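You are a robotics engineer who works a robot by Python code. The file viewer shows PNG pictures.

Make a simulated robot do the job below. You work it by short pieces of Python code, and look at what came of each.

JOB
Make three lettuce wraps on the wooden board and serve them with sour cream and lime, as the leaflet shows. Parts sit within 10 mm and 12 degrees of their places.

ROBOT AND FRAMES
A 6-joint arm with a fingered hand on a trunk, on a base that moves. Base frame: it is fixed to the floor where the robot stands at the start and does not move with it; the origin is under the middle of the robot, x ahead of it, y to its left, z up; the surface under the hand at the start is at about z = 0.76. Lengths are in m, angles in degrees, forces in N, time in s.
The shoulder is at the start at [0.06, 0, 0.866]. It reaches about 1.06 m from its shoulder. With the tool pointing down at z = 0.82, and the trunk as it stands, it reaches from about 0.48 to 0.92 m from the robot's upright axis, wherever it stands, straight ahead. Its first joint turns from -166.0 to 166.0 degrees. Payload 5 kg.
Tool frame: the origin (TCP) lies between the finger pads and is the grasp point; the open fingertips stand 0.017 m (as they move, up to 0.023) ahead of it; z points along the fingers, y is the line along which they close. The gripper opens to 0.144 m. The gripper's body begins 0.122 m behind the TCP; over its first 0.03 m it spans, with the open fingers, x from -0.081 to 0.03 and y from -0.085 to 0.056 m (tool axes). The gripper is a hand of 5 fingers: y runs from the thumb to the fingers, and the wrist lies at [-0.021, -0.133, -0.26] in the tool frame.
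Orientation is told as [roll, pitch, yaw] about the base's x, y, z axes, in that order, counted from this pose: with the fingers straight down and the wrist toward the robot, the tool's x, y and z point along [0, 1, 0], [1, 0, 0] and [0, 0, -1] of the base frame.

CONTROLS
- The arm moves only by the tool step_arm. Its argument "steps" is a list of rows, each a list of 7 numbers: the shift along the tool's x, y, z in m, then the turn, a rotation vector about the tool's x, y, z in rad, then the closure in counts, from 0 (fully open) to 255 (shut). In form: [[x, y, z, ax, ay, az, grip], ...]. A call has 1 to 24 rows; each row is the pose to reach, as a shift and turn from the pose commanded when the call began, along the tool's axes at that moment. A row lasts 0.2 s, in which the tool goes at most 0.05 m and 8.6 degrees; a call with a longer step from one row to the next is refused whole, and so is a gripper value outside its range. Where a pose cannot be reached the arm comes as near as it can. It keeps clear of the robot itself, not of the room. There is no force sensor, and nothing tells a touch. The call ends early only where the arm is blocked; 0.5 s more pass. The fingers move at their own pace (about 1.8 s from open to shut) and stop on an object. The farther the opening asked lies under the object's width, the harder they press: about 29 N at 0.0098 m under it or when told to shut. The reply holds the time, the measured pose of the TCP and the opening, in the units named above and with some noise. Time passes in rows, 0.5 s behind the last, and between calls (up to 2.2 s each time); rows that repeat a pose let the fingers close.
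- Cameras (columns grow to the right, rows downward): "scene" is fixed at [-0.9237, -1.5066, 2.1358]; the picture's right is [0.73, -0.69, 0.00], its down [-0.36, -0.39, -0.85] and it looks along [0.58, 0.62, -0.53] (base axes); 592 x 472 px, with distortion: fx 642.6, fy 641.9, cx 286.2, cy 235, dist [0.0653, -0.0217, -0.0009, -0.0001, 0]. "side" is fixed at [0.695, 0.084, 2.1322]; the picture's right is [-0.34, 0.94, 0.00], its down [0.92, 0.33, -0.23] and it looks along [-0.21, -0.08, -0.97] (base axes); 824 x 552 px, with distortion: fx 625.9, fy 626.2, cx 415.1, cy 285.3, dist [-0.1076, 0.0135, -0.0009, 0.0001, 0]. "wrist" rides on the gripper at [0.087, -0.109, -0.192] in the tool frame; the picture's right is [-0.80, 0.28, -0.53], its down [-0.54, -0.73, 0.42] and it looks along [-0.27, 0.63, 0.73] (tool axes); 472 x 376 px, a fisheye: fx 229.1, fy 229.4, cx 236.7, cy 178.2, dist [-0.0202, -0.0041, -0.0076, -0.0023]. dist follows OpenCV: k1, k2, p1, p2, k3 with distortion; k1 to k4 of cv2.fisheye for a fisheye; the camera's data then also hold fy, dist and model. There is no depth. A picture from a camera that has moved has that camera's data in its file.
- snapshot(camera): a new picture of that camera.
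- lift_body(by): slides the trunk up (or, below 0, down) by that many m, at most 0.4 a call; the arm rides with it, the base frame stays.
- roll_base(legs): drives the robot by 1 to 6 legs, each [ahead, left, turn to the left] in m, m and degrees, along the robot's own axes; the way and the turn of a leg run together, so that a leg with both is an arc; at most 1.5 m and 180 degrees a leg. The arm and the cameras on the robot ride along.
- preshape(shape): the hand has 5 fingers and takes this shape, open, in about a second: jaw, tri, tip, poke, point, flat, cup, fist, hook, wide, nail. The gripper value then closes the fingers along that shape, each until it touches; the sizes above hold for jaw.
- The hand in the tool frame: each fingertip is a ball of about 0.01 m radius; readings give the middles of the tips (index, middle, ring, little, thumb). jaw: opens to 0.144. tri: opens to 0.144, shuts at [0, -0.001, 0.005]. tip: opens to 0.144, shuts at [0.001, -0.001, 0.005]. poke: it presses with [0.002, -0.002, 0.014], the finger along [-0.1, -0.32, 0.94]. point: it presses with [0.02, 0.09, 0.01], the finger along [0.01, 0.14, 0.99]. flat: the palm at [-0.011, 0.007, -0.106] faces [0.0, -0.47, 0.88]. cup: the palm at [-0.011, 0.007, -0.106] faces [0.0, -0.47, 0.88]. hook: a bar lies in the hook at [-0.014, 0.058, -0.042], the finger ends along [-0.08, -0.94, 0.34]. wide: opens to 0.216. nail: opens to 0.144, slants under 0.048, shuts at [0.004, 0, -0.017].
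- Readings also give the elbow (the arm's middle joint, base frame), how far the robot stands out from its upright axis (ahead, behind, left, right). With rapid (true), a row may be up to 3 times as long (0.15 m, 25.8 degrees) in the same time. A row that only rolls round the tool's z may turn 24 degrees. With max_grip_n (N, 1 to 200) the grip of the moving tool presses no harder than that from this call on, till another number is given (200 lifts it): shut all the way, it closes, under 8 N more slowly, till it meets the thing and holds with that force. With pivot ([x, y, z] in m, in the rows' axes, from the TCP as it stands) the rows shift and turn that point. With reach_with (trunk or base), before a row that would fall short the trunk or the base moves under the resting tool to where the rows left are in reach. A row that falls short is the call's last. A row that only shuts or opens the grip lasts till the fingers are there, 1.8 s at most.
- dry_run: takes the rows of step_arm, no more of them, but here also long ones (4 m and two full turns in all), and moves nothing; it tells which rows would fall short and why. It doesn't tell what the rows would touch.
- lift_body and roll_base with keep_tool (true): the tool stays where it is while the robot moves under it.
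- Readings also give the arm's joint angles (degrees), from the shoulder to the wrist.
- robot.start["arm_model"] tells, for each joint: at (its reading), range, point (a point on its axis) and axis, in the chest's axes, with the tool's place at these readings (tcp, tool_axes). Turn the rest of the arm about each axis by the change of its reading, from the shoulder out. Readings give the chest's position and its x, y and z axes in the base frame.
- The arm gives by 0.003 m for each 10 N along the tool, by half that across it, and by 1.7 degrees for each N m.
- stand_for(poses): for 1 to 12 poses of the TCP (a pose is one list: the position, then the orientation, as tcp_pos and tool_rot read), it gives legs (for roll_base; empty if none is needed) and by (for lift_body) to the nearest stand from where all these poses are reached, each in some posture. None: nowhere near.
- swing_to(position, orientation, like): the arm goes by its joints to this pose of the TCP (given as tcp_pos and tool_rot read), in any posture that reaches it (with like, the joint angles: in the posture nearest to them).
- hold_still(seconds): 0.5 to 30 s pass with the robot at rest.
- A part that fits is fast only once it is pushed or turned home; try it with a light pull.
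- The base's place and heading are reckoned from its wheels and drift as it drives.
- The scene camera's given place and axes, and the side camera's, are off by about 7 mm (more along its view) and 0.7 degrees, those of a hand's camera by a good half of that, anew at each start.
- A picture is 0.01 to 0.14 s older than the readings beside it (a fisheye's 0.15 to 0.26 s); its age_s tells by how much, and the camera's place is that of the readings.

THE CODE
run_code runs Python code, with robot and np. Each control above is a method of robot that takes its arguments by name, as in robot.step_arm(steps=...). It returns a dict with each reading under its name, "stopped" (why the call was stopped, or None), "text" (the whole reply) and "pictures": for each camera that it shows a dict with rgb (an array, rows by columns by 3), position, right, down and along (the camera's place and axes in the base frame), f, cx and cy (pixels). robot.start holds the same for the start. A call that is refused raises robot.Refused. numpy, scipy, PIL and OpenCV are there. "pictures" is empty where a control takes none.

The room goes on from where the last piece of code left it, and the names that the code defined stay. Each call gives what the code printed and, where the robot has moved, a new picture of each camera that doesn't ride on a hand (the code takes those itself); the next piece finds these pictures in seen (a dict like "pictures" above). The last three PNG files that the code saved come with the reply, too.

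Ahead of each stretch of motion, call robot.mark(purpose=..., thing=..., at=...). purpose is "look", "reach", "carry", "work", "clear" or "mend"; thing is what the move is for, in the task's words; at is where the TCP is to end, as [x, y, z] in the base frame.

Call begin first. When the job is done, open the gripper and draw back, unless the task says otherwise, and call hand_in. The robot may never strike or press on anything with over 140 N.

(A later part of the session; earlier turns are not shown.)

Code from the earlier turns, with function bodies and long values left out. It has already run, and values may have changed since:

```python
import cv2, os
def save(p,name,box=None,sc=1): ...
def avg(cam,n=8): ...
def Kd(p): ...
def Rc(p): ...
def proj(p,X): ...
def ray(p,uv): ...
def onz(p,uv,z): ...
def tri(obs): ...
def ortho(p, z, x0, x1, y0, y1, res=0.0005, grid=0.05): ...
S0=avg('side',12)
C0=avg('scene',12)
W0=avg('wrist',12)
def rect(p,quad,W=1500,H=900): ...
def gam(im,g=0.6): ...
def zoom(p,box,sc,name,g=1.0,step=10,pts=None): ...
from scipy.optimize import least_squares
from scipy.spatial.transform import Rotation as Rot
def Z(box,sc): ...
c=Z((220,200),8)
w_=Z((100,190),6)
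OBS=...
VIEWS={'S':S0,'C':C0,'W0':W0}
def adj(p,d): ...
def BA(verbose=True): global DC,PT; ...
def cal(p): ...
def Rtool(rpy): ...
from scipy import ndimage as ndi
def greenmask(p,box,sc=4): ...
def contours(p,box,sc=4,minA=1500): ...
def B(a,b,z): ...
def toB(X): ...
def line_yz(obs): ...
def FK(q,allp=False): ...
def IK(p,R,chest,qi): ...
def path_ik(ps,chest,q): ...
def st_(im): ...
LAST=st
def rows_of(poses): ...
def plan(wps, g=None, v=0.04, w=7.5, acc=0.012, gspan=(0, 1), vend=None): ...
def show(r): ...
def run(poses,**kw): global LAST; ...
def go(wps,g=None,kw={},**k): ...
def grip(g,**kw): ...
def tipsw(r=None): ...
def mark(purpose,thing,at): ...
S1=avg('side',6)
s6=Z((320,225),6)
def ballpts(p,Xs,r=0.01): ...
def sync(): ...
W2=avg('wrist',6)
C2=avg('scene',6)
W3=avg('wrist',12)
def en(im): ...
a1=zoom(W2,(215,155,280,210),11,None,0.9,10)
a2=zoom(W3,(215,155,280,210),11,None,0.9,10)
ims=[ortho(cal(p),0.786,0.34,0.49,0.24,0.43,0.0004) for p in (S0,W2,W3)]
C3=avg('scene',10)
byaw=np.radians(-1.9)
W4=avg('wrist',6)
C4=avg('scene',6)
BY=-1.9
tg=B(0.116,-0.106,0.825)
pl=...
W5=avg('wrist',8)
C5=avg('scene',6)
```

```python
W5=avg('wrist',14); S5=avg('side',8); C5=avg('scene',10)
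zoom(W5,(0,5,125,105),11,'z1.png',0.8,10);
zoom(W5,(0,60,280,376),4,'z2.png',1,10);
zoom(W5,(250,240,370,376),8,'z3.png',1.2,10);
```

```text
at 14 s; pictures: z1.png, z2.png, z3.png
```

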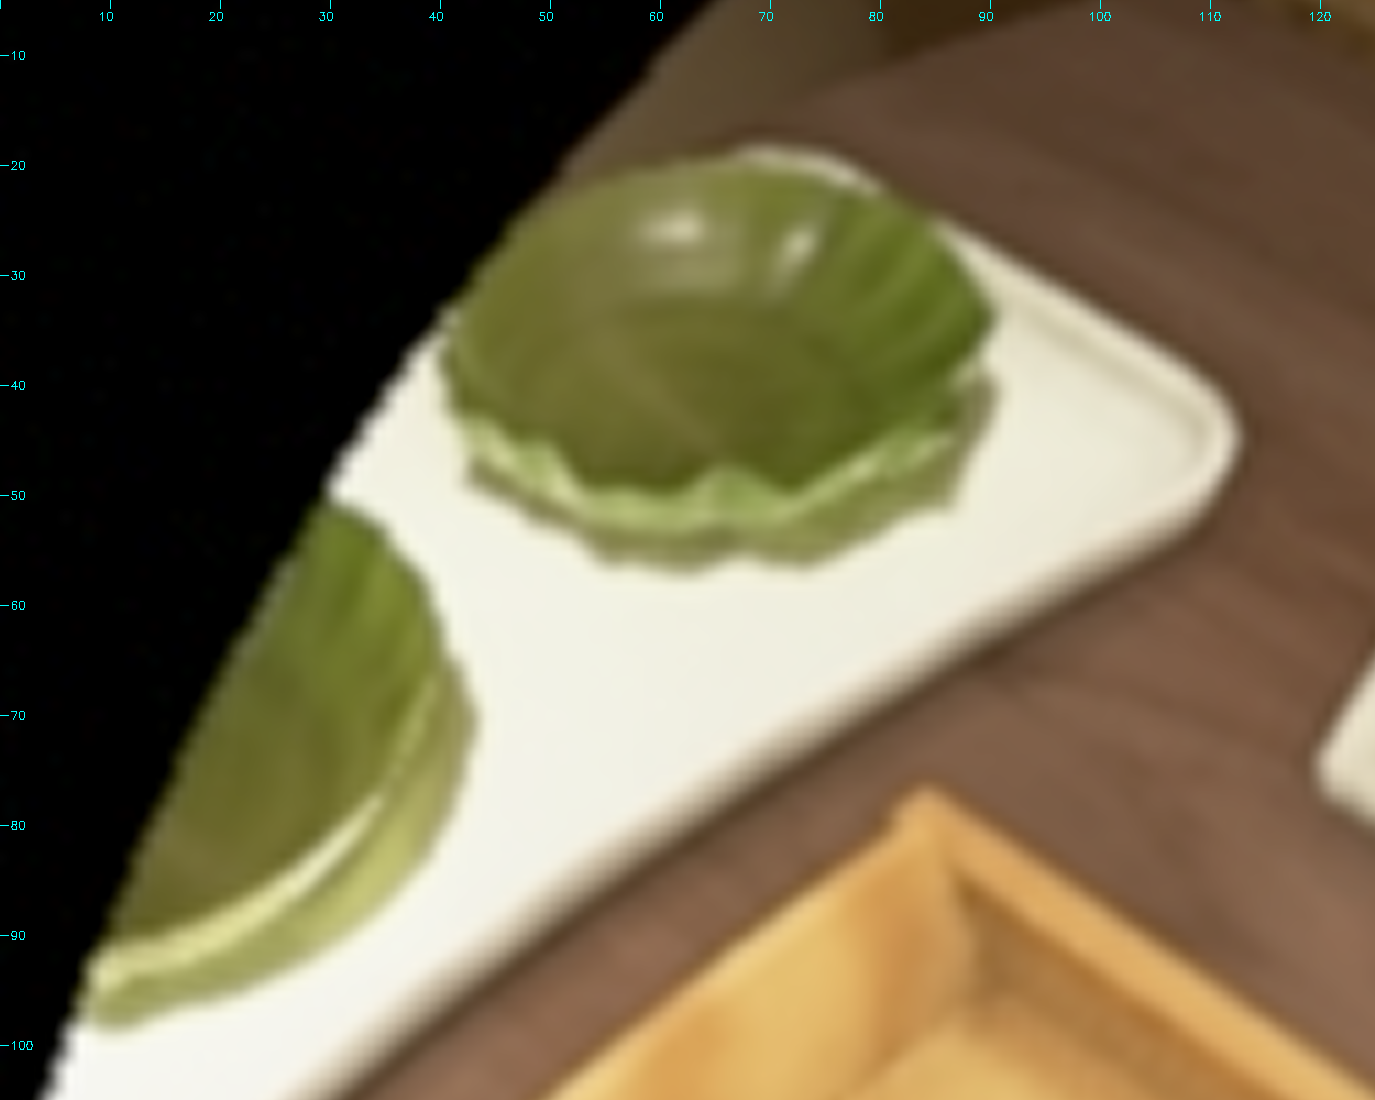

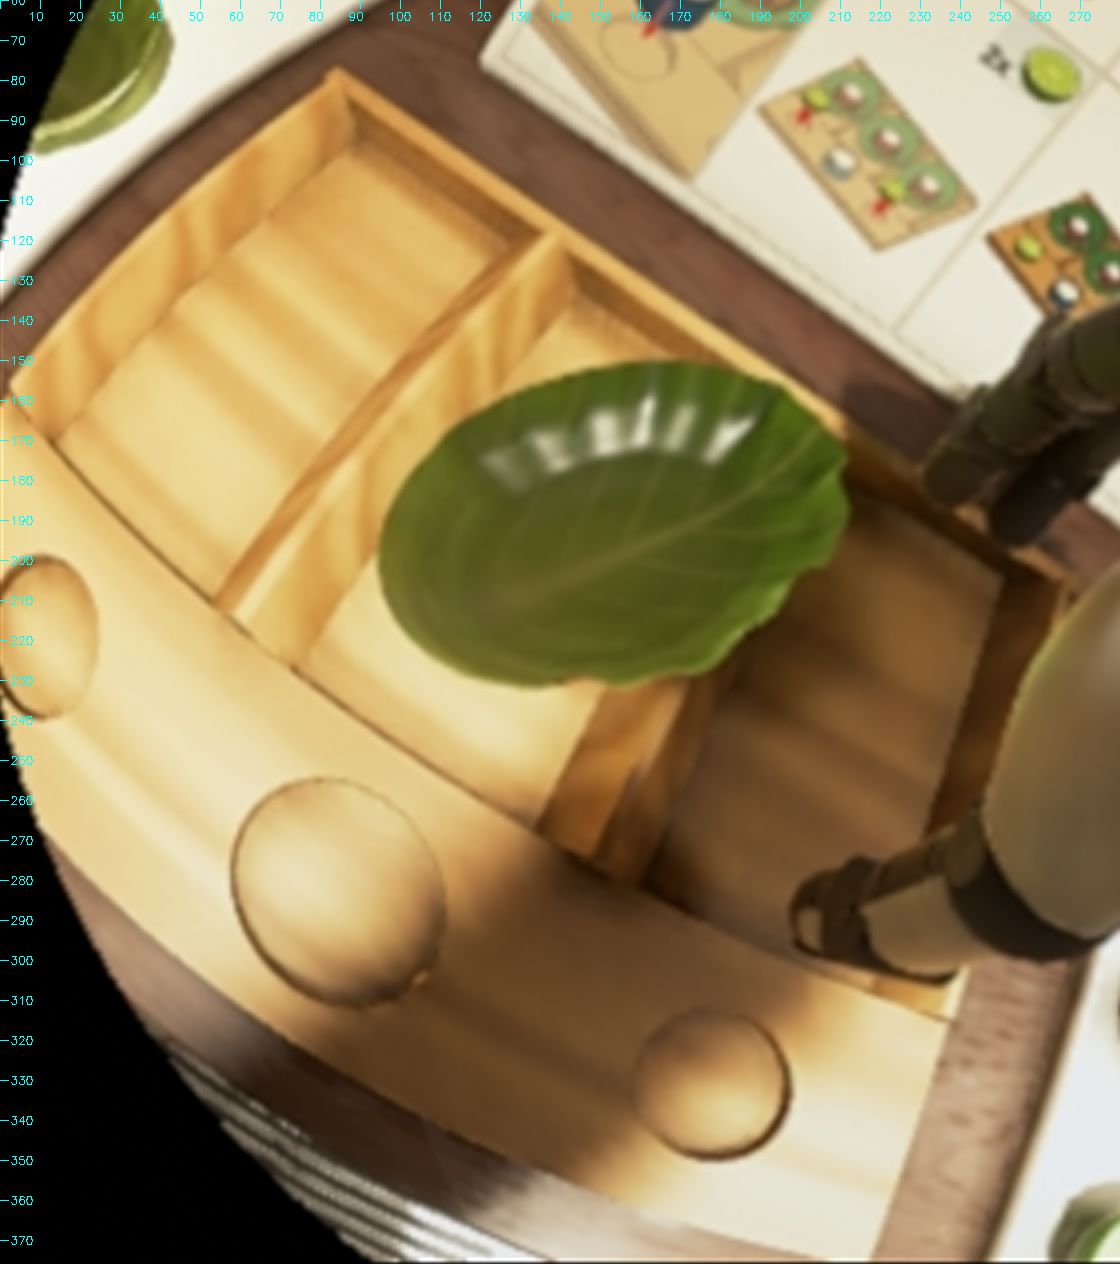

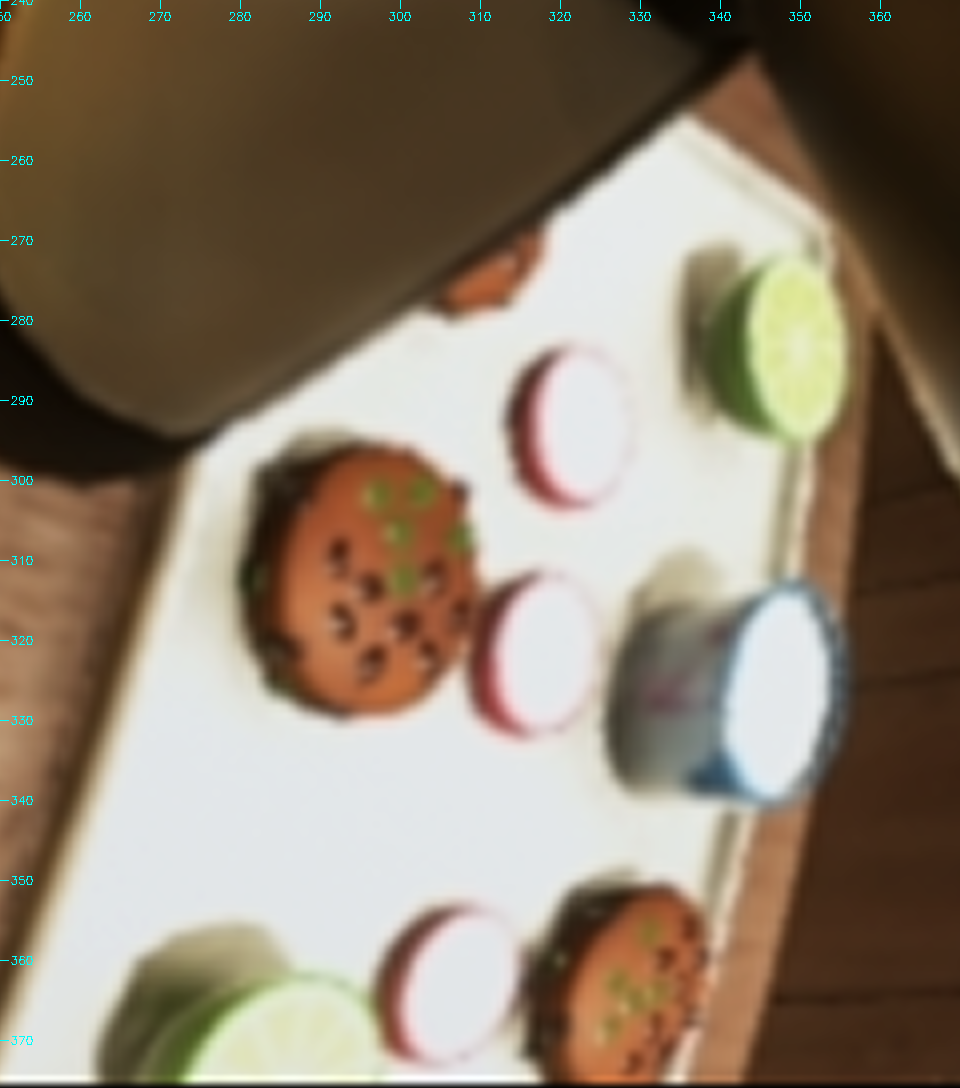

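```python
VIEWS['W5']=W5
a4=Z((0,60),4); a8=Z((250,240),8)
for n,uv in dict(bFL=a4(335,65),hM=a4(338,892),hR=a4(713,1084),hL=a4(45,637),lBL=a4(478,62),pB=a8(385,580),r3=a8(578,424),r2=a8(545,650),r1=a8(458,982),L2=a8(797,347),cr=a8(782,692),pC=a8(632,1000),lTR=(1220/3,297/3)).items(): OBS[n]['W5']=uv
OBS.pop('cusp2')
BA()
BO=np.array([PT['hM'][0],PT['hM'][1],0])
print('left wall foot',line_yz([(S1,s6(1000,590)),(S1,s6(862,960)),(W5,a4(345,150)),(W5,a4(55,440)),(W5,a4(180,295))]))
print('r1 right foot',line_yz([(S1,s6(730,483)),(S1,s6(582,862)),(W5,a4(305,665)),(W5,a4(572,298))]))
print('r1 top',line_yz([(S1,s6(774,488)),(S1,s6(620,885)),(W5,a4(545,238)),(W5,a4(238,615)),(C0,c(555,228))]))
print('r2 left foot',line_yz([(S1,s6(545,405)),(S1,s6(390,795)),(W5,a4(540,825)),(W5,a4(603,690)),(W0,w_(660,755))]))
print('right wall foot',line_yz([(S1,s6(283,307)),(S1,s6(120,688)),(W5,a4(1000,578)),(W5,a4(920,840))]))
ims=[ortho(cal(p),0.797,0.41,0.61,-0.09,0.1,0.0004) for p in (S5,W5,C5)]
save(gam(np.hstack(ims),0.7),'z2.png')
```

```text
S [ 1.6 -0.1  1.1] [ 0.38  0.1  -0.02]
C [3.5 0.5 1.5] [ 0.15 -0.1   0.64]
W [-1.1 -1.1  1. ] [-0.3  -0.01  0.22]
bFR [ 0.5876 -0.1567  0.7839] [1.2 1.2 2.4] {'S': (-0.0, 0.0), 'C': (-0.1, 0.0)}
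bFL [0.5971 0.1766 0.7844] [1.5 1.1 1.7] {'S': (0.3, -0.5), 'C': (-0.3, -0.4), 'W0': (-0.1, -0.6), 'W5': (0.9, 0.3)}
bNR [ 0.3397 -0.1499  0.7755] [1.3 1.4 2.3] {'S': (-0.2, -0.5), 'C': (0.3, -0.3), 'W0': (-0.5, -0.3)}
bNL [0.3476 0.1846 0.775 ] [0.7 1.  2.7] {'C': (-1.2, 0.2), 'W0': (-0.6, -0.3), 'W1': (-0.1, 0.5)}
hR [ 0.3829 -0.0895  0.7757] [0.7 0.9 1.9] {'S': (0.2, 0.1), 'C': (0.2, 0.0), 'W0': (-0.1, -0.2), 'W5': (0.1, 0.1)}
hM [0.386  0.0157 0.7756] [0.6 0.6 2. ] {'S': (-0.1, -0.1), 'C': (0.3, 0.1), 'W0': (0.1, -0.1), 'W5': (-0.2, 0.0)}
hL [0.3893 0.1208 0.7749] [0.7 0.8 1.7] {'C': (0.3, 0.3), 'W0': (0.0, -0.1), 'S': (-0.2, 0.1), 'W5': (-0.4, 0.0)}
pA [ 0.5348 -0.2594  0.7739] [1.2 1.3 2. ] {'S': (0.0, 0.0), 'C': (-0.2, 0.1), 'W0': (0.1, -0.1)}
pB [ 0.4502 -0.2525  0.7755] [0.8 1.3 1.6] {'S': (-0.1, -0.1), 'C': (-0.1, -0.1), 'W0': (0.3, -0.1), 'W5': (-0.2, 0.0)}
pC [ 0.3677 -0.362   0.774 ] [1.2 1.6 1.6] {'S': (0.2, -0.5), 'C': (-0.1, 0.2), 'W0': (-0.1, -0.1), 'W5': (0.1, -0.5)}
L1 [ 0.3496 -0.2468  0.7814] [1.2 1.6 2.5] {'S': (0.3, 0.3), 'C': (-0.0, 0.3), 'W0': (0.8, 0.2)}
L2 [ 0.5282 -0.3763  0.7843] [1.1 1.5 1.5] {'S': (-0.1, 0.2), 'C': (-0.0, -0.2), 'W0': (-0.1, 0.3), 'W5': (-0.0, 0.1)}
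cr [ 0.4408 -0.3699  0.7934] [1.  1.5 1.5] {'S': (-0.1, 0.1), 'C': (-0.2, -0.0), 'W0': (0.1, -0.3), 'W5': (-0.1, 0.2)}
r1 [ 0.3711 -0.3074  0.7677] [1.  1.4 1.6] {'S': (-0.0, 0.1), 'C': (0.2, -0.1), 'W5': (-0.1, 0.1)}
r2 [ 0.4459 -0.3134  0.7677] [1.  1.4 1.5] {'S': (-0.0, 0.1), 'C': (0.1, -0.2), 'W5': (-0.0, 0.2)}
r3 [ 0.4974 -0.3146  0.7672] [1.  1.4 1.5] {'S': (0.1, 0.3), 'C': (-0.0, 0.1), 'W5': (0.1, 0.2)}
tNR [ 0.284  -0.4469  0.7539] [1.5 1.8 2.2] {'S': (0.2, -0.1), 'C': (0.4, -0.0)}
lBR [ 0.6406 -0.2687  0.7577] [1.5 1.6 2.4] {'S': (-0.3, 0.1), 'C': (-0.9, 0.0)}
lBL [0.6625 0.152  0.7608] [1.2 0.9 1.5] {'S': (0.2, -0.0), 'C': (-0.0, -0.0), 'W0': (0.1, -0.1), 'W5': (0.1, 0.1)}
lTL [0.813  0.1437 1.0223] [1.3 0.9 1.6] {'S': (0.1, 0.1), 'C': (0.0, -0.2), 'W0': (0.0, 0.2)}
lTR [ 0.7907 -0.2757  1.0222] [1.3 1.2 1.3] {'S': (-0.1, -0.1), 'C': (0.0, 0.0), 'W5': (-0.1, -0.1)}
tNL [0.3459 0.4434 0.7582] [0.9 2.1 3.2] {'W1': (0.1, -0.0), 'W0': (0.0, 0.6), 'S': (0.1, 0.2)}
t1i [0.3999 0.4116 0.8456] [0. 0. 0.] {'W1': (0.1, -0.0)}
t1m [0.4232 0.4117 0.8446] [0. 0. 0.] {'W1': (-0.3, -0.0), 'C1': (-0.0, 0.2)}
t1t [0.4064 0.2472 0.8479] [0. 0. 0.] {'W1': (0.1, -0.1), 'C1': (-0.2, -0.1)}
t0t [0.4129 0.1338 1.0731] [0. 0. 0.] {'C': (0.4, -0.3)}
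t0l [0.5763 0.0729 1.1031] [0. 0. 0.] {'C': (-0.1, 0.0), 'S': (0.1, -0.0)}
t0r [0.5785 0.0951 1.0755] [0. 0. 0.] {'C': (0.3, 0.1)}
cusp3 [0.6581 0.2398 0.7886] [1.4 0.9 1.8] {'S': (-0.1, -0.0), 'W1': (0.0, -0.1)}
cusp1 [0.3644 0.3231 0.7876] [0.7 1.5 3.6] {'S': (-0.5, 0.1), 'W1': (0.0, -0.2)}
left wall foot (array([0.1432, 0.771 ]), array([ 0.4, -0.4,  0.4, -0.2, -0.2]))
r1 right foot (array([0.0367, 0.775 ]), array([ 0.4, -0.4,  1.3, -1.2]))
r1 top (array([0.0533, 0.7906]), array([ 0.9,  0.1, -1.4, -0.1,  0.6]))
r2 left foot (array([-0.0373,  0.7684]), array([ 1. , -0.5,  0.6, -1. , -0. ]))
right wall foot (array([-0.1441,  0.7631]), array([-0.2,  0.2, -0.7,  0.6]))
at 14 s; pictures: z2.png
```

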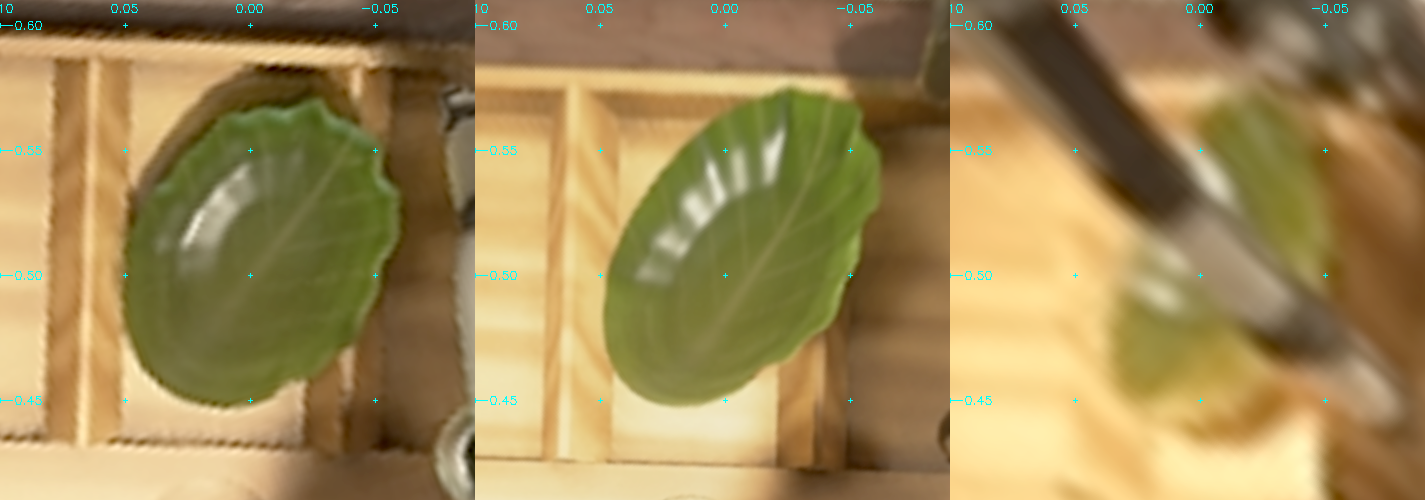

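```python
def leafmask(p,box,sc=4,th=1.0,th2=0.12):
    im=zoom(p,box,sc,None,1.0,0).astype(float); R,G,Bl=im[...,0],im[...,1],im[...,2]
    m=(G>R*th)&((G-Bl)/(G+Bl+1)>th2)
    m=ndi.binary_fill_holes(ndi.binary_closing(ndi.binary_opening(m,iterations=2),iterations=3))
    cs,_=cv2.findContours(m.astype(np.uint8),cv2.RETR_EXTERNAL,cv2.CHAIN_APPROX_NONE)
    cc=max(cs,key=cv2.contourArea); return cc[:,0]/sc+np.array(box[:2])
def leafR(x): return Rot.from_euler('xyz',x[3:6],degrees=True).as_matrix()
def rimpts(x,n=120,ab=(0.066,0.049)):
    t=np.linspace(0,2*np.pi,n,endpoint=False); return x[:3]+np.c_[ab[0]*np.cos(t),ab[1]*np.sin(t),0*t]@leafR(x).T
def fitleaf(obs,x0,prior=None,ab=(0.066,0.049)):
    def f(x):
        r=[]; R=leafR(x)
        for p,cc,wt in obs:
            q=cal(p); v=ray(q,cc); t=((x[:3]-q['position'])@R[:,2])/(v@R[:,2]); L=(q['position']+v*t[:,None]-x[:3])@R
            rho=np.hypot(L[:,0]/ab[0],L[:,1]/ab[1]); r+=list(wt*(rho-1)*np.hypot(L[:,0],L[:,1])/rho*1000/np.sqrt(len(cc)/30))
        if prior is not None: r+=list((x-x0)*prior)
        return np.array(r)
    so=least_squares(f,x0,loss='soft_l1',f_scale=0.5,x_scale=[.01]*3+[10]*3); return so.x,np.sqrt(np.mean(so.fun**2))
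k1=leafmask(S5,(370,295,445,368),th=0.97); k2=leafmask(W5,(85,140,220,240),th=0.97)
kC=np.array([(250+a_/10,190+b_/10) for a_,b_ in [(208,520),(235,495),(285,478),(330,470),(470,450),(520,455),(545,470),(520,505),(480,535),(440,553),(235,545),(280,562),(325,568)]])
xl,e=fitleaf([(S5,k1[::4],1),(W5,k2[::6],1),(C5,kC,0.4)],np.array([0.508,-0.003,0.805,-15,0,-35.]))
print(np.round(xl,4),e,'normal',leafR(xl)[:,2])
print('ends/sides',np.round(rimpts(xl,4),4), 'board',np.round(toB(rimpts(xl,4)),4))
a1=zoom(S5,(370,295,445,368),8,None,0.8,10,pts=proj(cal(S5),rimpts(xl)));a3=zoom(C5,(255,205,330,278),8,None,0.8,10,pts=proj(cal(C5),rimpts(xl)))
save(np.hstack([a1,a3]),'z1.png'); zoom(W5,(85,140,220,240),8,'z2.png',0.8,10,pts=proj(cal(W5),rimpts(xl)));
```

```text
[ 5.18100e-01 -6.60000e-03  7.94200e-01 -1.40718e+01 -1.27800e+00
 -3.59222e+01] 6.62653442861331 normal [0.1251259  0.20958943 0.96975037]
ends/sides [[ 0.5715 -0.0453  0.7957]
 [ 0.5462  0.0317  0.7823]
 [ 0.4646  0.0321  0.7928]
 [ 0.49   -0.0449  0.8061]] board [[ 0.1874 -0.0549  0.7957]
 [ 0.1595  0.0213  0.7823]
 [ 0.078   0.019   0.7928]
 [ 0.1059 -0.0572  0.8061]]
at 14 s; pictures: z1.png, z2.png
```

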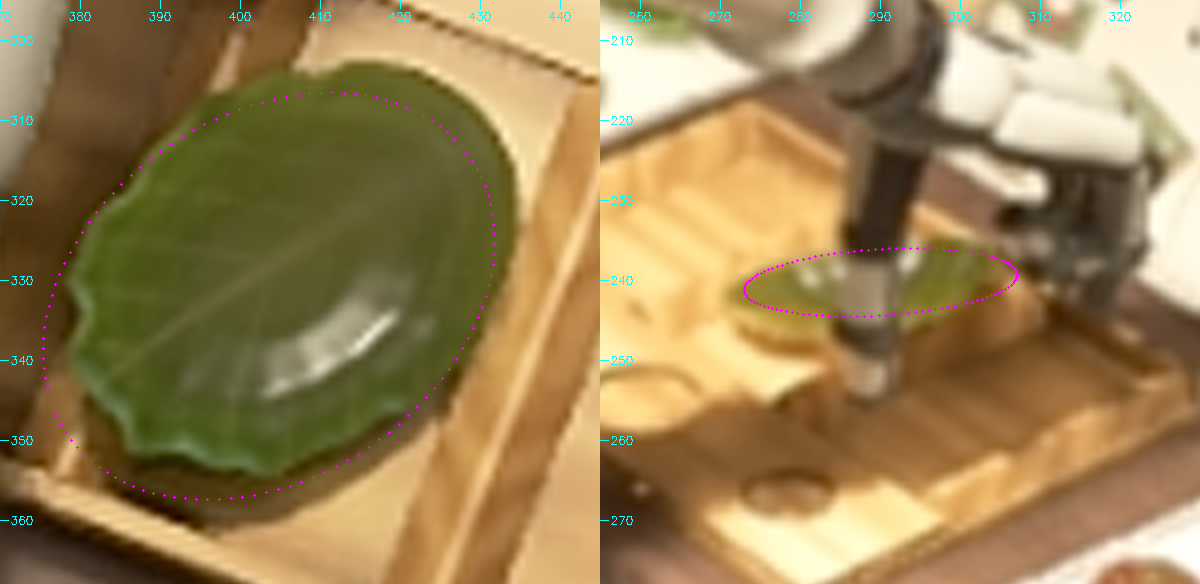

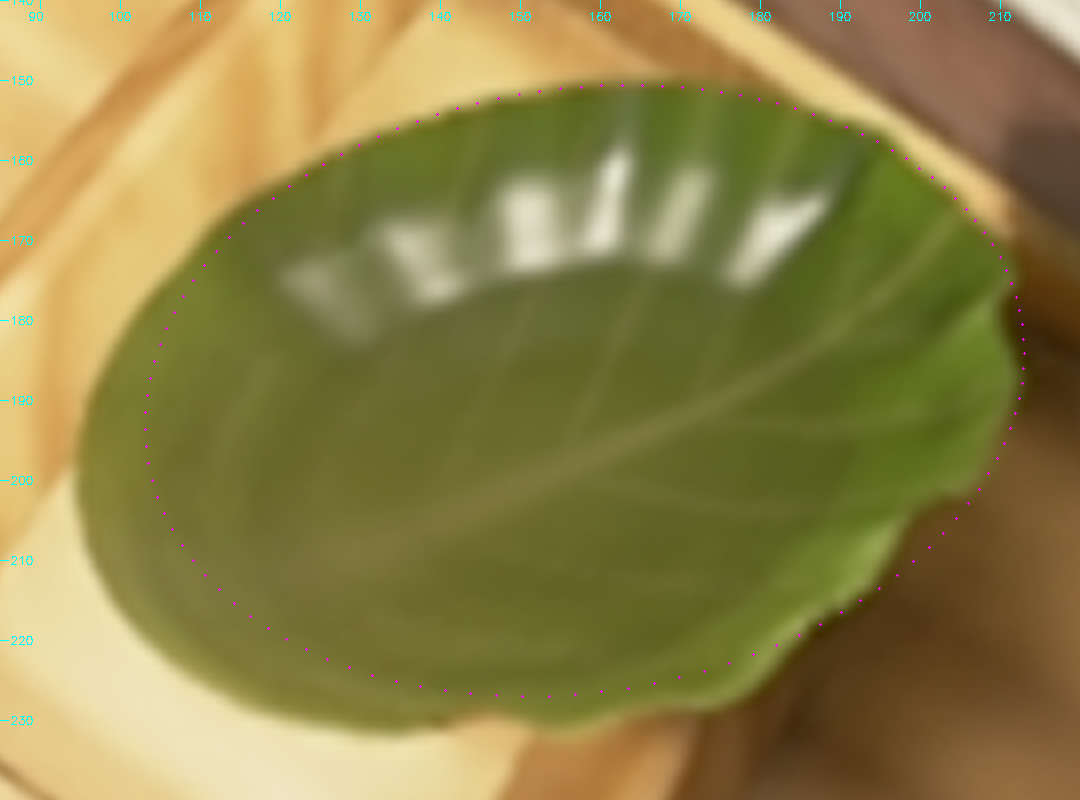

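```python
def pick(box,sc,L): return np.array([(box[0]+x/sc,box[1]+y/sc) for x,y in L])
k1=pick((370,295),8,[(360,61),(430,76),(490,120),(517,200),(505,290),(470,360),(430,405),(370,430),(300,465),(260,473),(190,460),(130,450),(110,400),(70,355),(85,320),(68,280),(100,210),(165,150),(215,92),(290,72)])
k2=pick((85,140),8,[(76,470),(105,360),(215,220),(330,150),(500,93),(680,80),(800,103),(885,130),(1015,260),(1000,300),(1020,375),(975,485),(925,505),(880,585),(800,635),(740,692),(680,712),(570,737),(490,716),(380,735),(250,712),(140,635),(88,550)])
for obs in ([(S5,k1,1),(W5,k2,1),(C5,kC,0.4)],[(S5,k1,1),(W5,k2,1)]):
    xl,e=fitleaf(obs,np.array([0.508,-0.003,0.805,-15,0,-35.]),ab=(0.0665,0.0495))
    print(np.round(xl,4).tolist(),e,'normal',leafR(xl)[:,2])
print('ends/sides',np.round(rimpts(xl,4),4), 'board',np.round(toB(rimpts(xl,4)),4))
a1=zoom(S5,(370,295,445,368),8,None,0.8,10,pts=proj(cal(S5),rimpts(xl)));a3=zoom(C5,(255,205,330,278),8,None,0.8,10,pts=proj(cal(C5),rimpts(xl)))
save(np.hstack([a1,a3]),'z1.png'); zoom(W5,(85,140,220,240),8,'z2.png',0.8,10,pts=proj(cal(W5),rimpts(xl)));
```

```text
[0.5092, -0.0023, 0.7951, -10.5324, -9.0994, -38.0975] 2.62250994250308 normal [-0.00957728  0.2397836   0.97077912]
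[0.5081, -0.0019, 0.8003, -15.1397, -8.941, -37.4944] 1.9513890021621756 normal [0.03994181 0.29853586 0.95356226]
ends/sides [[ 0.5598 -0.0415  0.8105]
 [ 0.5384  0.0345  0.7876]
 [ 0.4563  0.0378  0.79  ]
 [ 0.4777 -0.0382  0.8129]] board [[ 0.1756 -0.0515  0.8105]
 [ 0.1517  0.0238  0.7876]
 [ 0.0695  0.0244  0.79  ]
 [ 0.0934 -0.0508  0.8129]]
at 14 s; pictures: z1.png, z2.png
```

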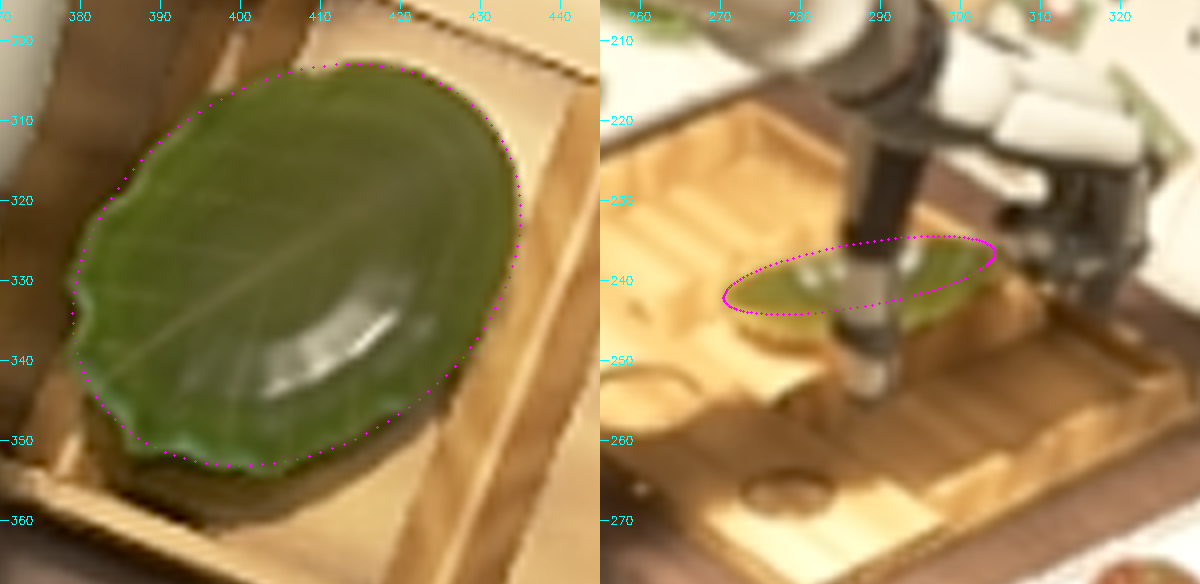

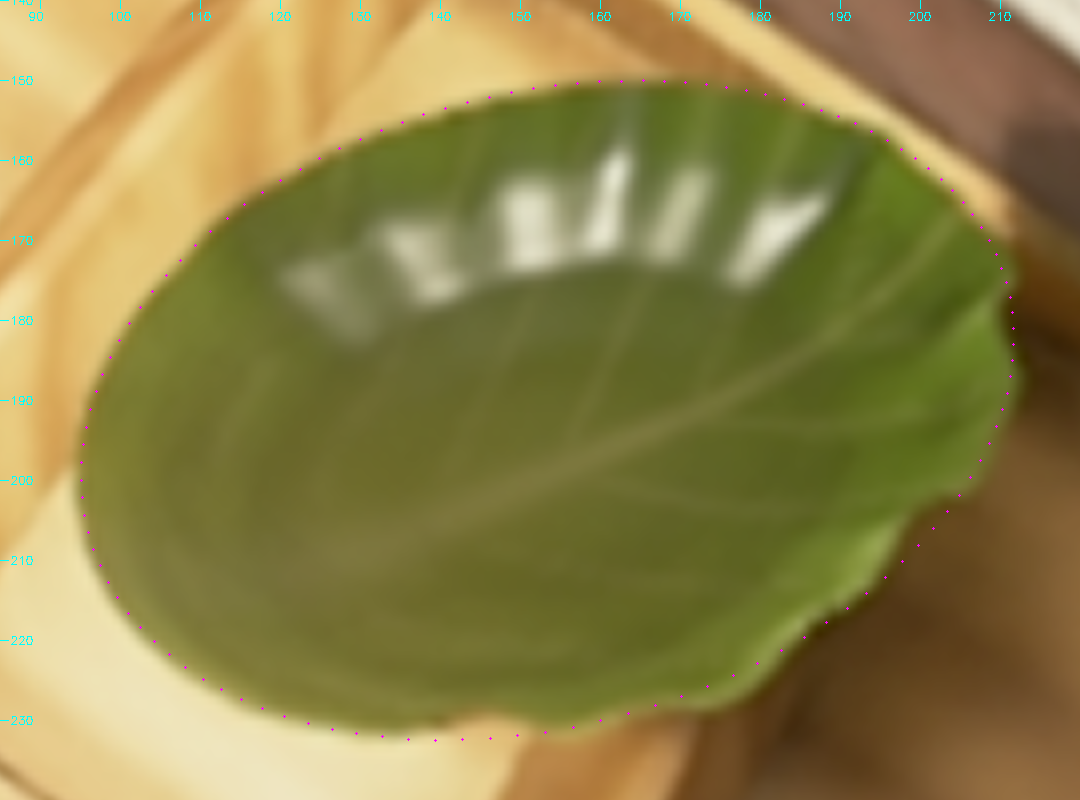

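```python
sync()
RG=[-9,-7.6,-37.7]; PG=np.array([0.507,-0.001,0.797])
up=-Rtool(RG)[:,2]
mark('mend','lettuce leaf',PG)
pl=plan([((0.499,-0.088,0.848),[-1,-2,-5]),((0.505,-0.03,0.855),[-6,-5.5,-28]),(PG+[0,0,0.032],RG)],g=10,v=0.03,w=6,acc=0.008,vend=0.006,gspan=(0,0.6))
print(len(pl),robot.dry_run(steps=rows_of(pl))['text'])
run(pl); print(np.round(tipsw(),4))
W6=avg('wrist',8)
zoom(W6,(130,130,330,350),5,'z1.png',0.8,20,pts=np.vstack([proj(cal(W6),rimpts(xl)),ballpts(cal(W6),tipsw()[[0,1,4]]-[0,0,0.032])]));
```

```text
11 every row is in reach
fingertips at the last pose, as now bent (base frame): [[0.565, -0.032, 0.83], [0.55, -0.052, 0.833], [0.476, -0.005, 0.91], [0.464, -0.015, 0.921], [0.455, 0.039, 0.815]]
t 16.5 stop None tcp [0.5068, -0.0002, 0.8289] [-8.9, -8.0, -38.0] err mm [-0.2  0.8 -0.1] open 0.134 q [-19.9, -12.2, 0.0, 129.2, -70.9, 66.0, 65.9] chest [-0.0001, 0.0009, 0.8659]
[[ 0.576  -0.0398  0.8332]
 [ 0.5595 -0.06    0.8361]
 [ 0.4767 -0.0043  0.9101]
 [ 0.4641 -0.0144  0.9213]
 [ 0.4438  0.0483  0.8154]]
at 16 s; pictures: scene, side, z1.png
```

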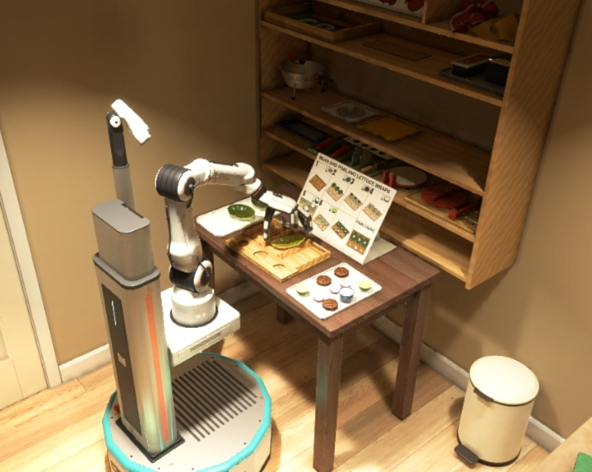

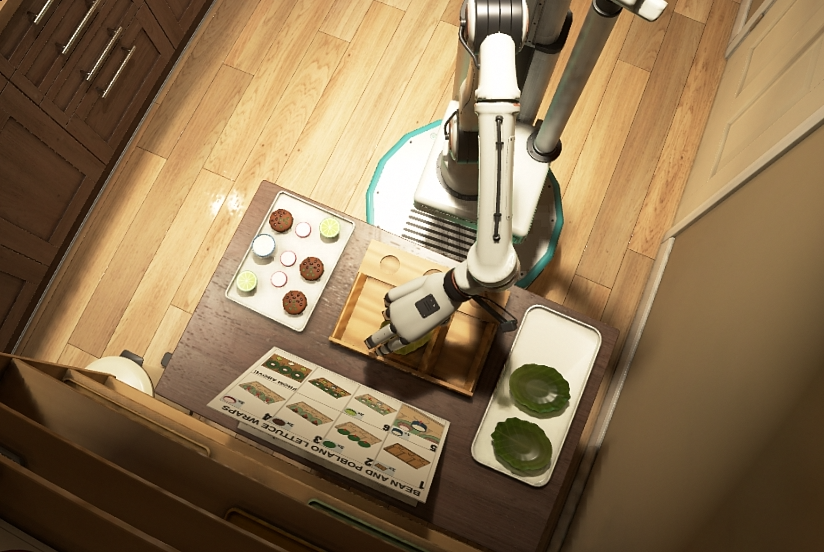

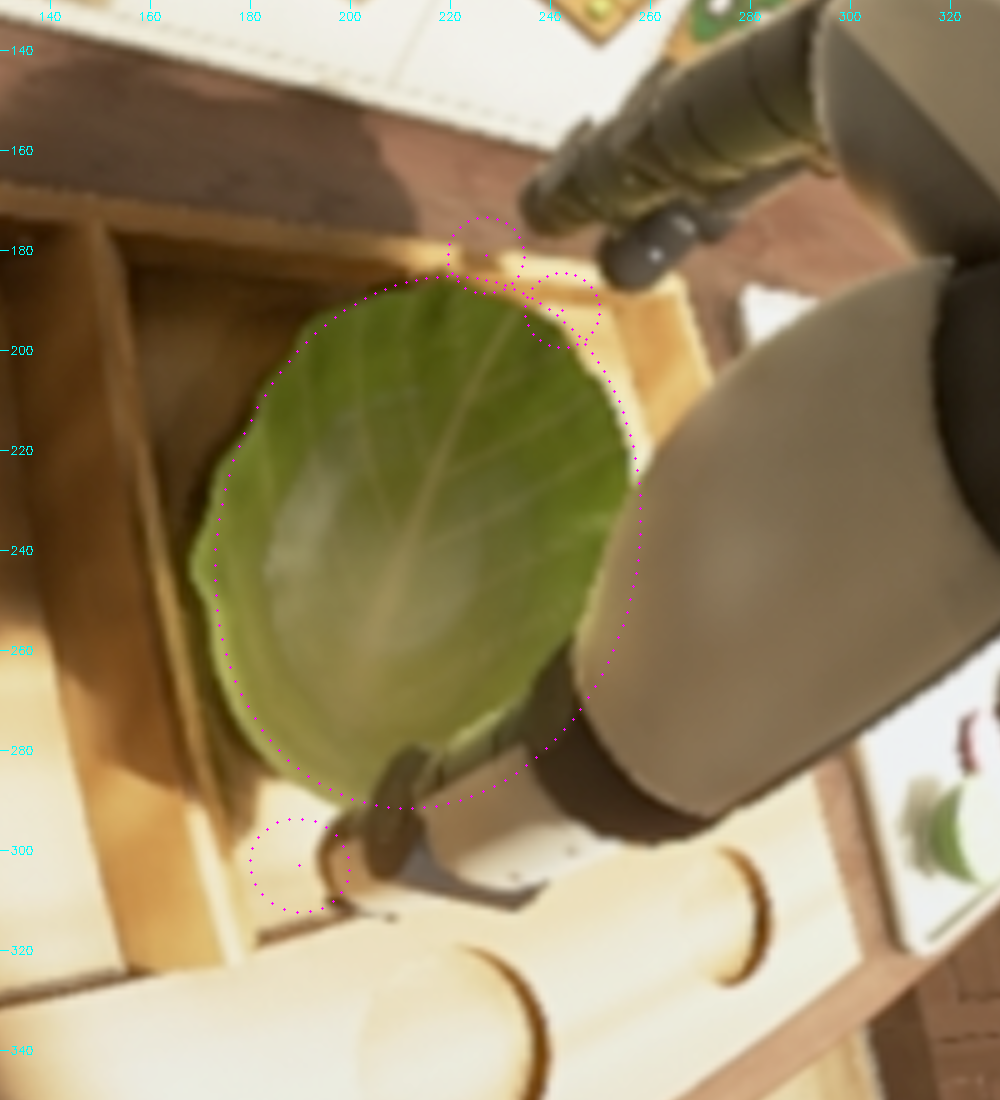

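```python
k3=pick((130,130),5,[(190,570),(215,475),(262,405),(305,328),(365,298),(440,280),(500,292),(555,322),(605,390),(632,470),(205,620),(225,690),(275,770),(345,805)])
xl,e=fitleaf([(S5,k1,1),(W5,k2,1),(W6,k3,1)],xl,ab=(0.0665,0.0495)); print(np.round(xl,4).tolist(),e); print(np.round(rimpts(xl,4),4))
sync()
PG=np.array([0.5078,-0.0012,0.7965])
go([(PG,RG)],v=0.015,acc=0.006,vend=0.003)
print(np.round(tipsw(),4))
W7=avg('wrist',5)
r=grip(70,max_grip_n=3); print(np.round(tipsw(),4), r['fingertips'])
W8=avg('wrist',5)
save(np.hstack([zoom(p,(170,140,310,320),5,None,0.7,20) for p in (W7,W8)]),'z1.png')
```

```text
[0.508, -0.0012, 0.7976, -13.7618, -10.1468, -38.5431] 2.0125489020345277
[[ 0.5589 -0.0417  0.8092]
 [ 0.5393  0.0347  0.7861]
 [ 0.4572  0.0392  0.786 ]
 [ 0.4768 -0.0372  0.8091]]
t 17.9 stop None tcp [0.5084, -0.0009, 0.7982] [-9.0, -6.9, -37.1] err mm [0.6 0.3 1.7] open 0.1343 q [-19.1, -9.9, 0.0, 131.3, -71.0, 61.3, 69.7] chest [-0.0003, 0.0007, 0.8659]
[[ 0.5782 -0.0394  0.8009]
 [ 0.5621 -0.0599  0.8039]
 [ 0.4797 -0.0063  0.8798]
 [ 0.4675 -0.0167  0.8911]
 [ 0.444   0.0433  0.7858]]
t 18.6 stop None tcp [0.5081, -0.0003, 0.7979] [-8.9, -7.2, -37.2] err mm [0.3 0.9 1.4] open 0.1287 q [-19.2, -9.7, 0.0, 131.4, -71.4, 61.3, 70.4] chest [-0.0001, 0.0008, 0.8658]
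[[ 0.5742 -0.0358  0.7991]
 [ 0.5554 -0.0541  0.8025]
 [ 0.479  -0.0055  0.8794]
 [ 0.4666 -0.0159  0.8906]
 [ 0.4475  0.0413  0.784 ]] [[0.0128, 0.0737, 0.0062], [-0.0134, 0.0702, 0.0064], [-0.0344, -0.0097, -0.079], [-0.0517, -0.0118, -0.088], [-0.0027, -0.0746, 0.0051]]
at 19 s; pictures: scene, side, z1.png
```

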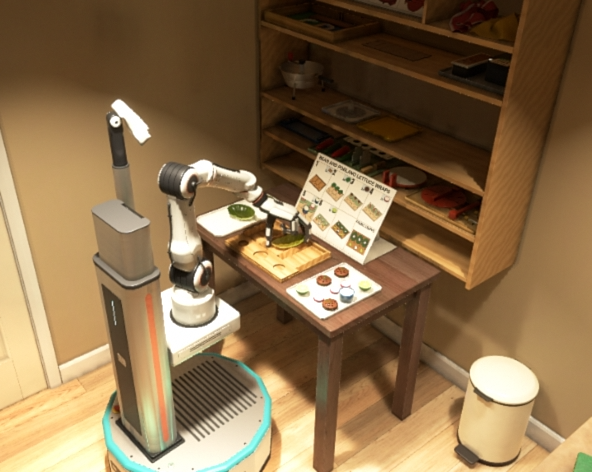

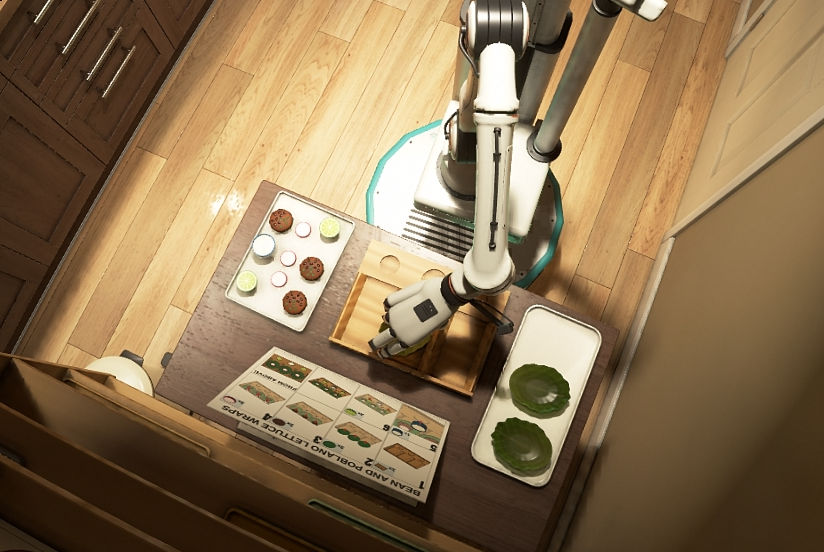

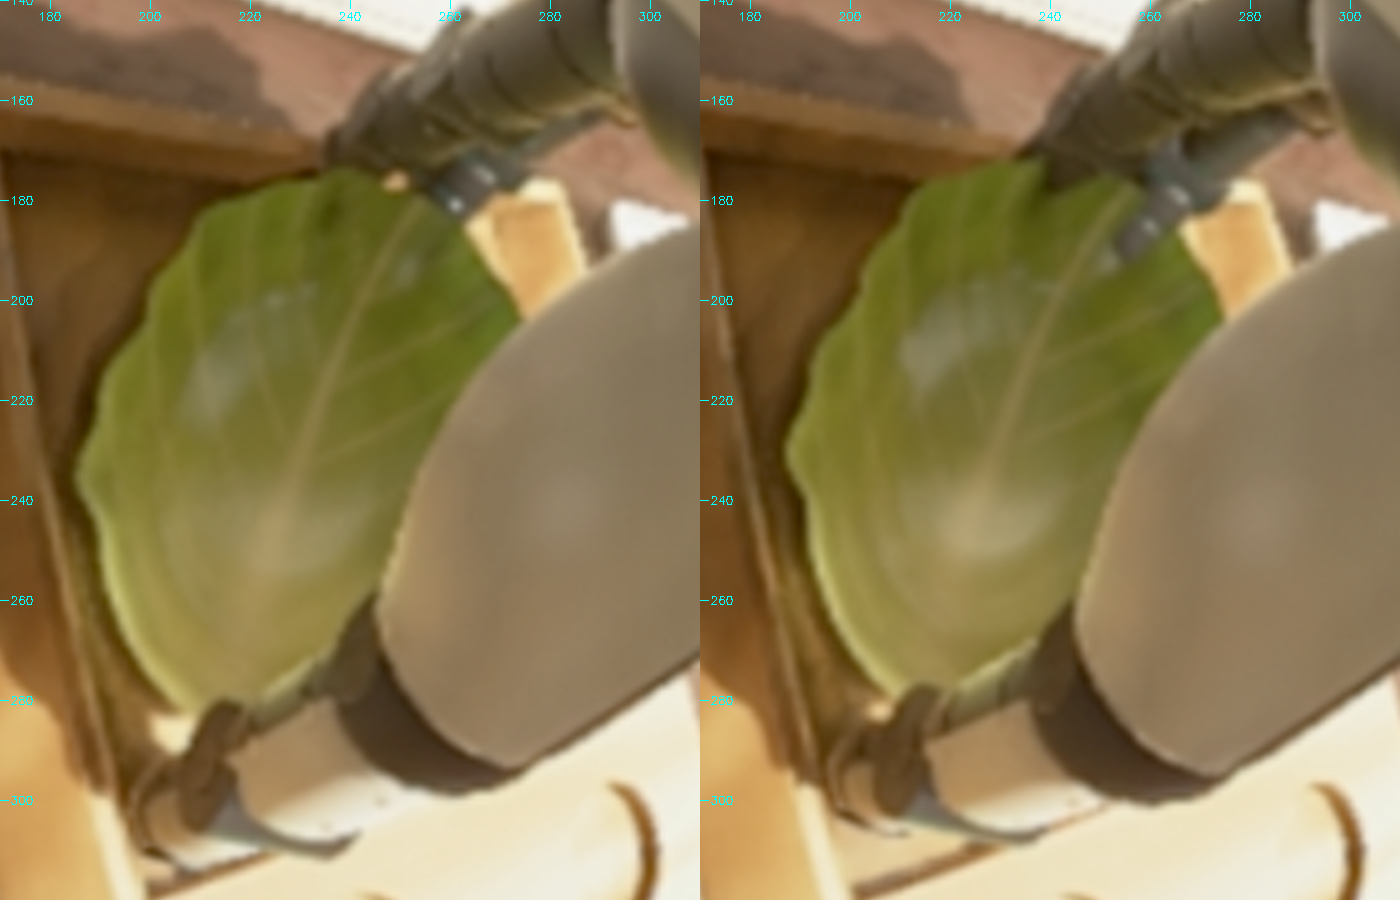

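```python
tg=B(0.116,0.0,0.812)
mark('mend','lettuce leaf',B(0.116,0,0.797))
pl=plan([(PG+[0,0.001,0.012],[-8,-6.5,-36]),(tg+[0,-0.004,0.003],[-1,-2,-14]),(tg,[2,0,BY])],v=0.02,w=6,acc=0.005,vend=0.005)
print(len(pl)); run(pl); print(np.round(tipsw(),4), LAST['fingertips'])
W9=avg('wrist',6); C9=avg('scene',6); S9=avg('side',4)
save(np.hstack([zoom(p,(160,140,300,320),5,None,0.7,20) for p in (W8,W9)]),'z1.png')
zoom(C9,(250,200,330,270),12,'z2.png',0.9,10);
```

```text
10
t 20.9 stop None tcp [0.502, 0.0109, 0.8114] [2.1, 0.1, -1.8] err mm [ 0.  -1.  -0.6] open 0.1245 q [2.6, -19.2, 0.0, 134.7, -3.7, 32.1, -11.5] chest [-0.0002, 0.0007, 0.8659]
[[ 0.5749  0.0217  0.8055]
 [ 0.5717 -0.0033  0.8048]
 [ 0.493  -0.0274  0.8961]
 [ 0.4905 -0.0441  0.9042]
 [ 0.4301  0.0121  0.8066]] [[0.0129, 0.0725, 0.0063], [-0.0122, 0.0701, 0.006], [-0.0354, -0.0079, -0.086], [-0.0519, -0.0099, -0.0947], [-0.0012, -0.0719, 0.0049]]
at 21 s; pictures: scene, side, z1.png, z2.png
```

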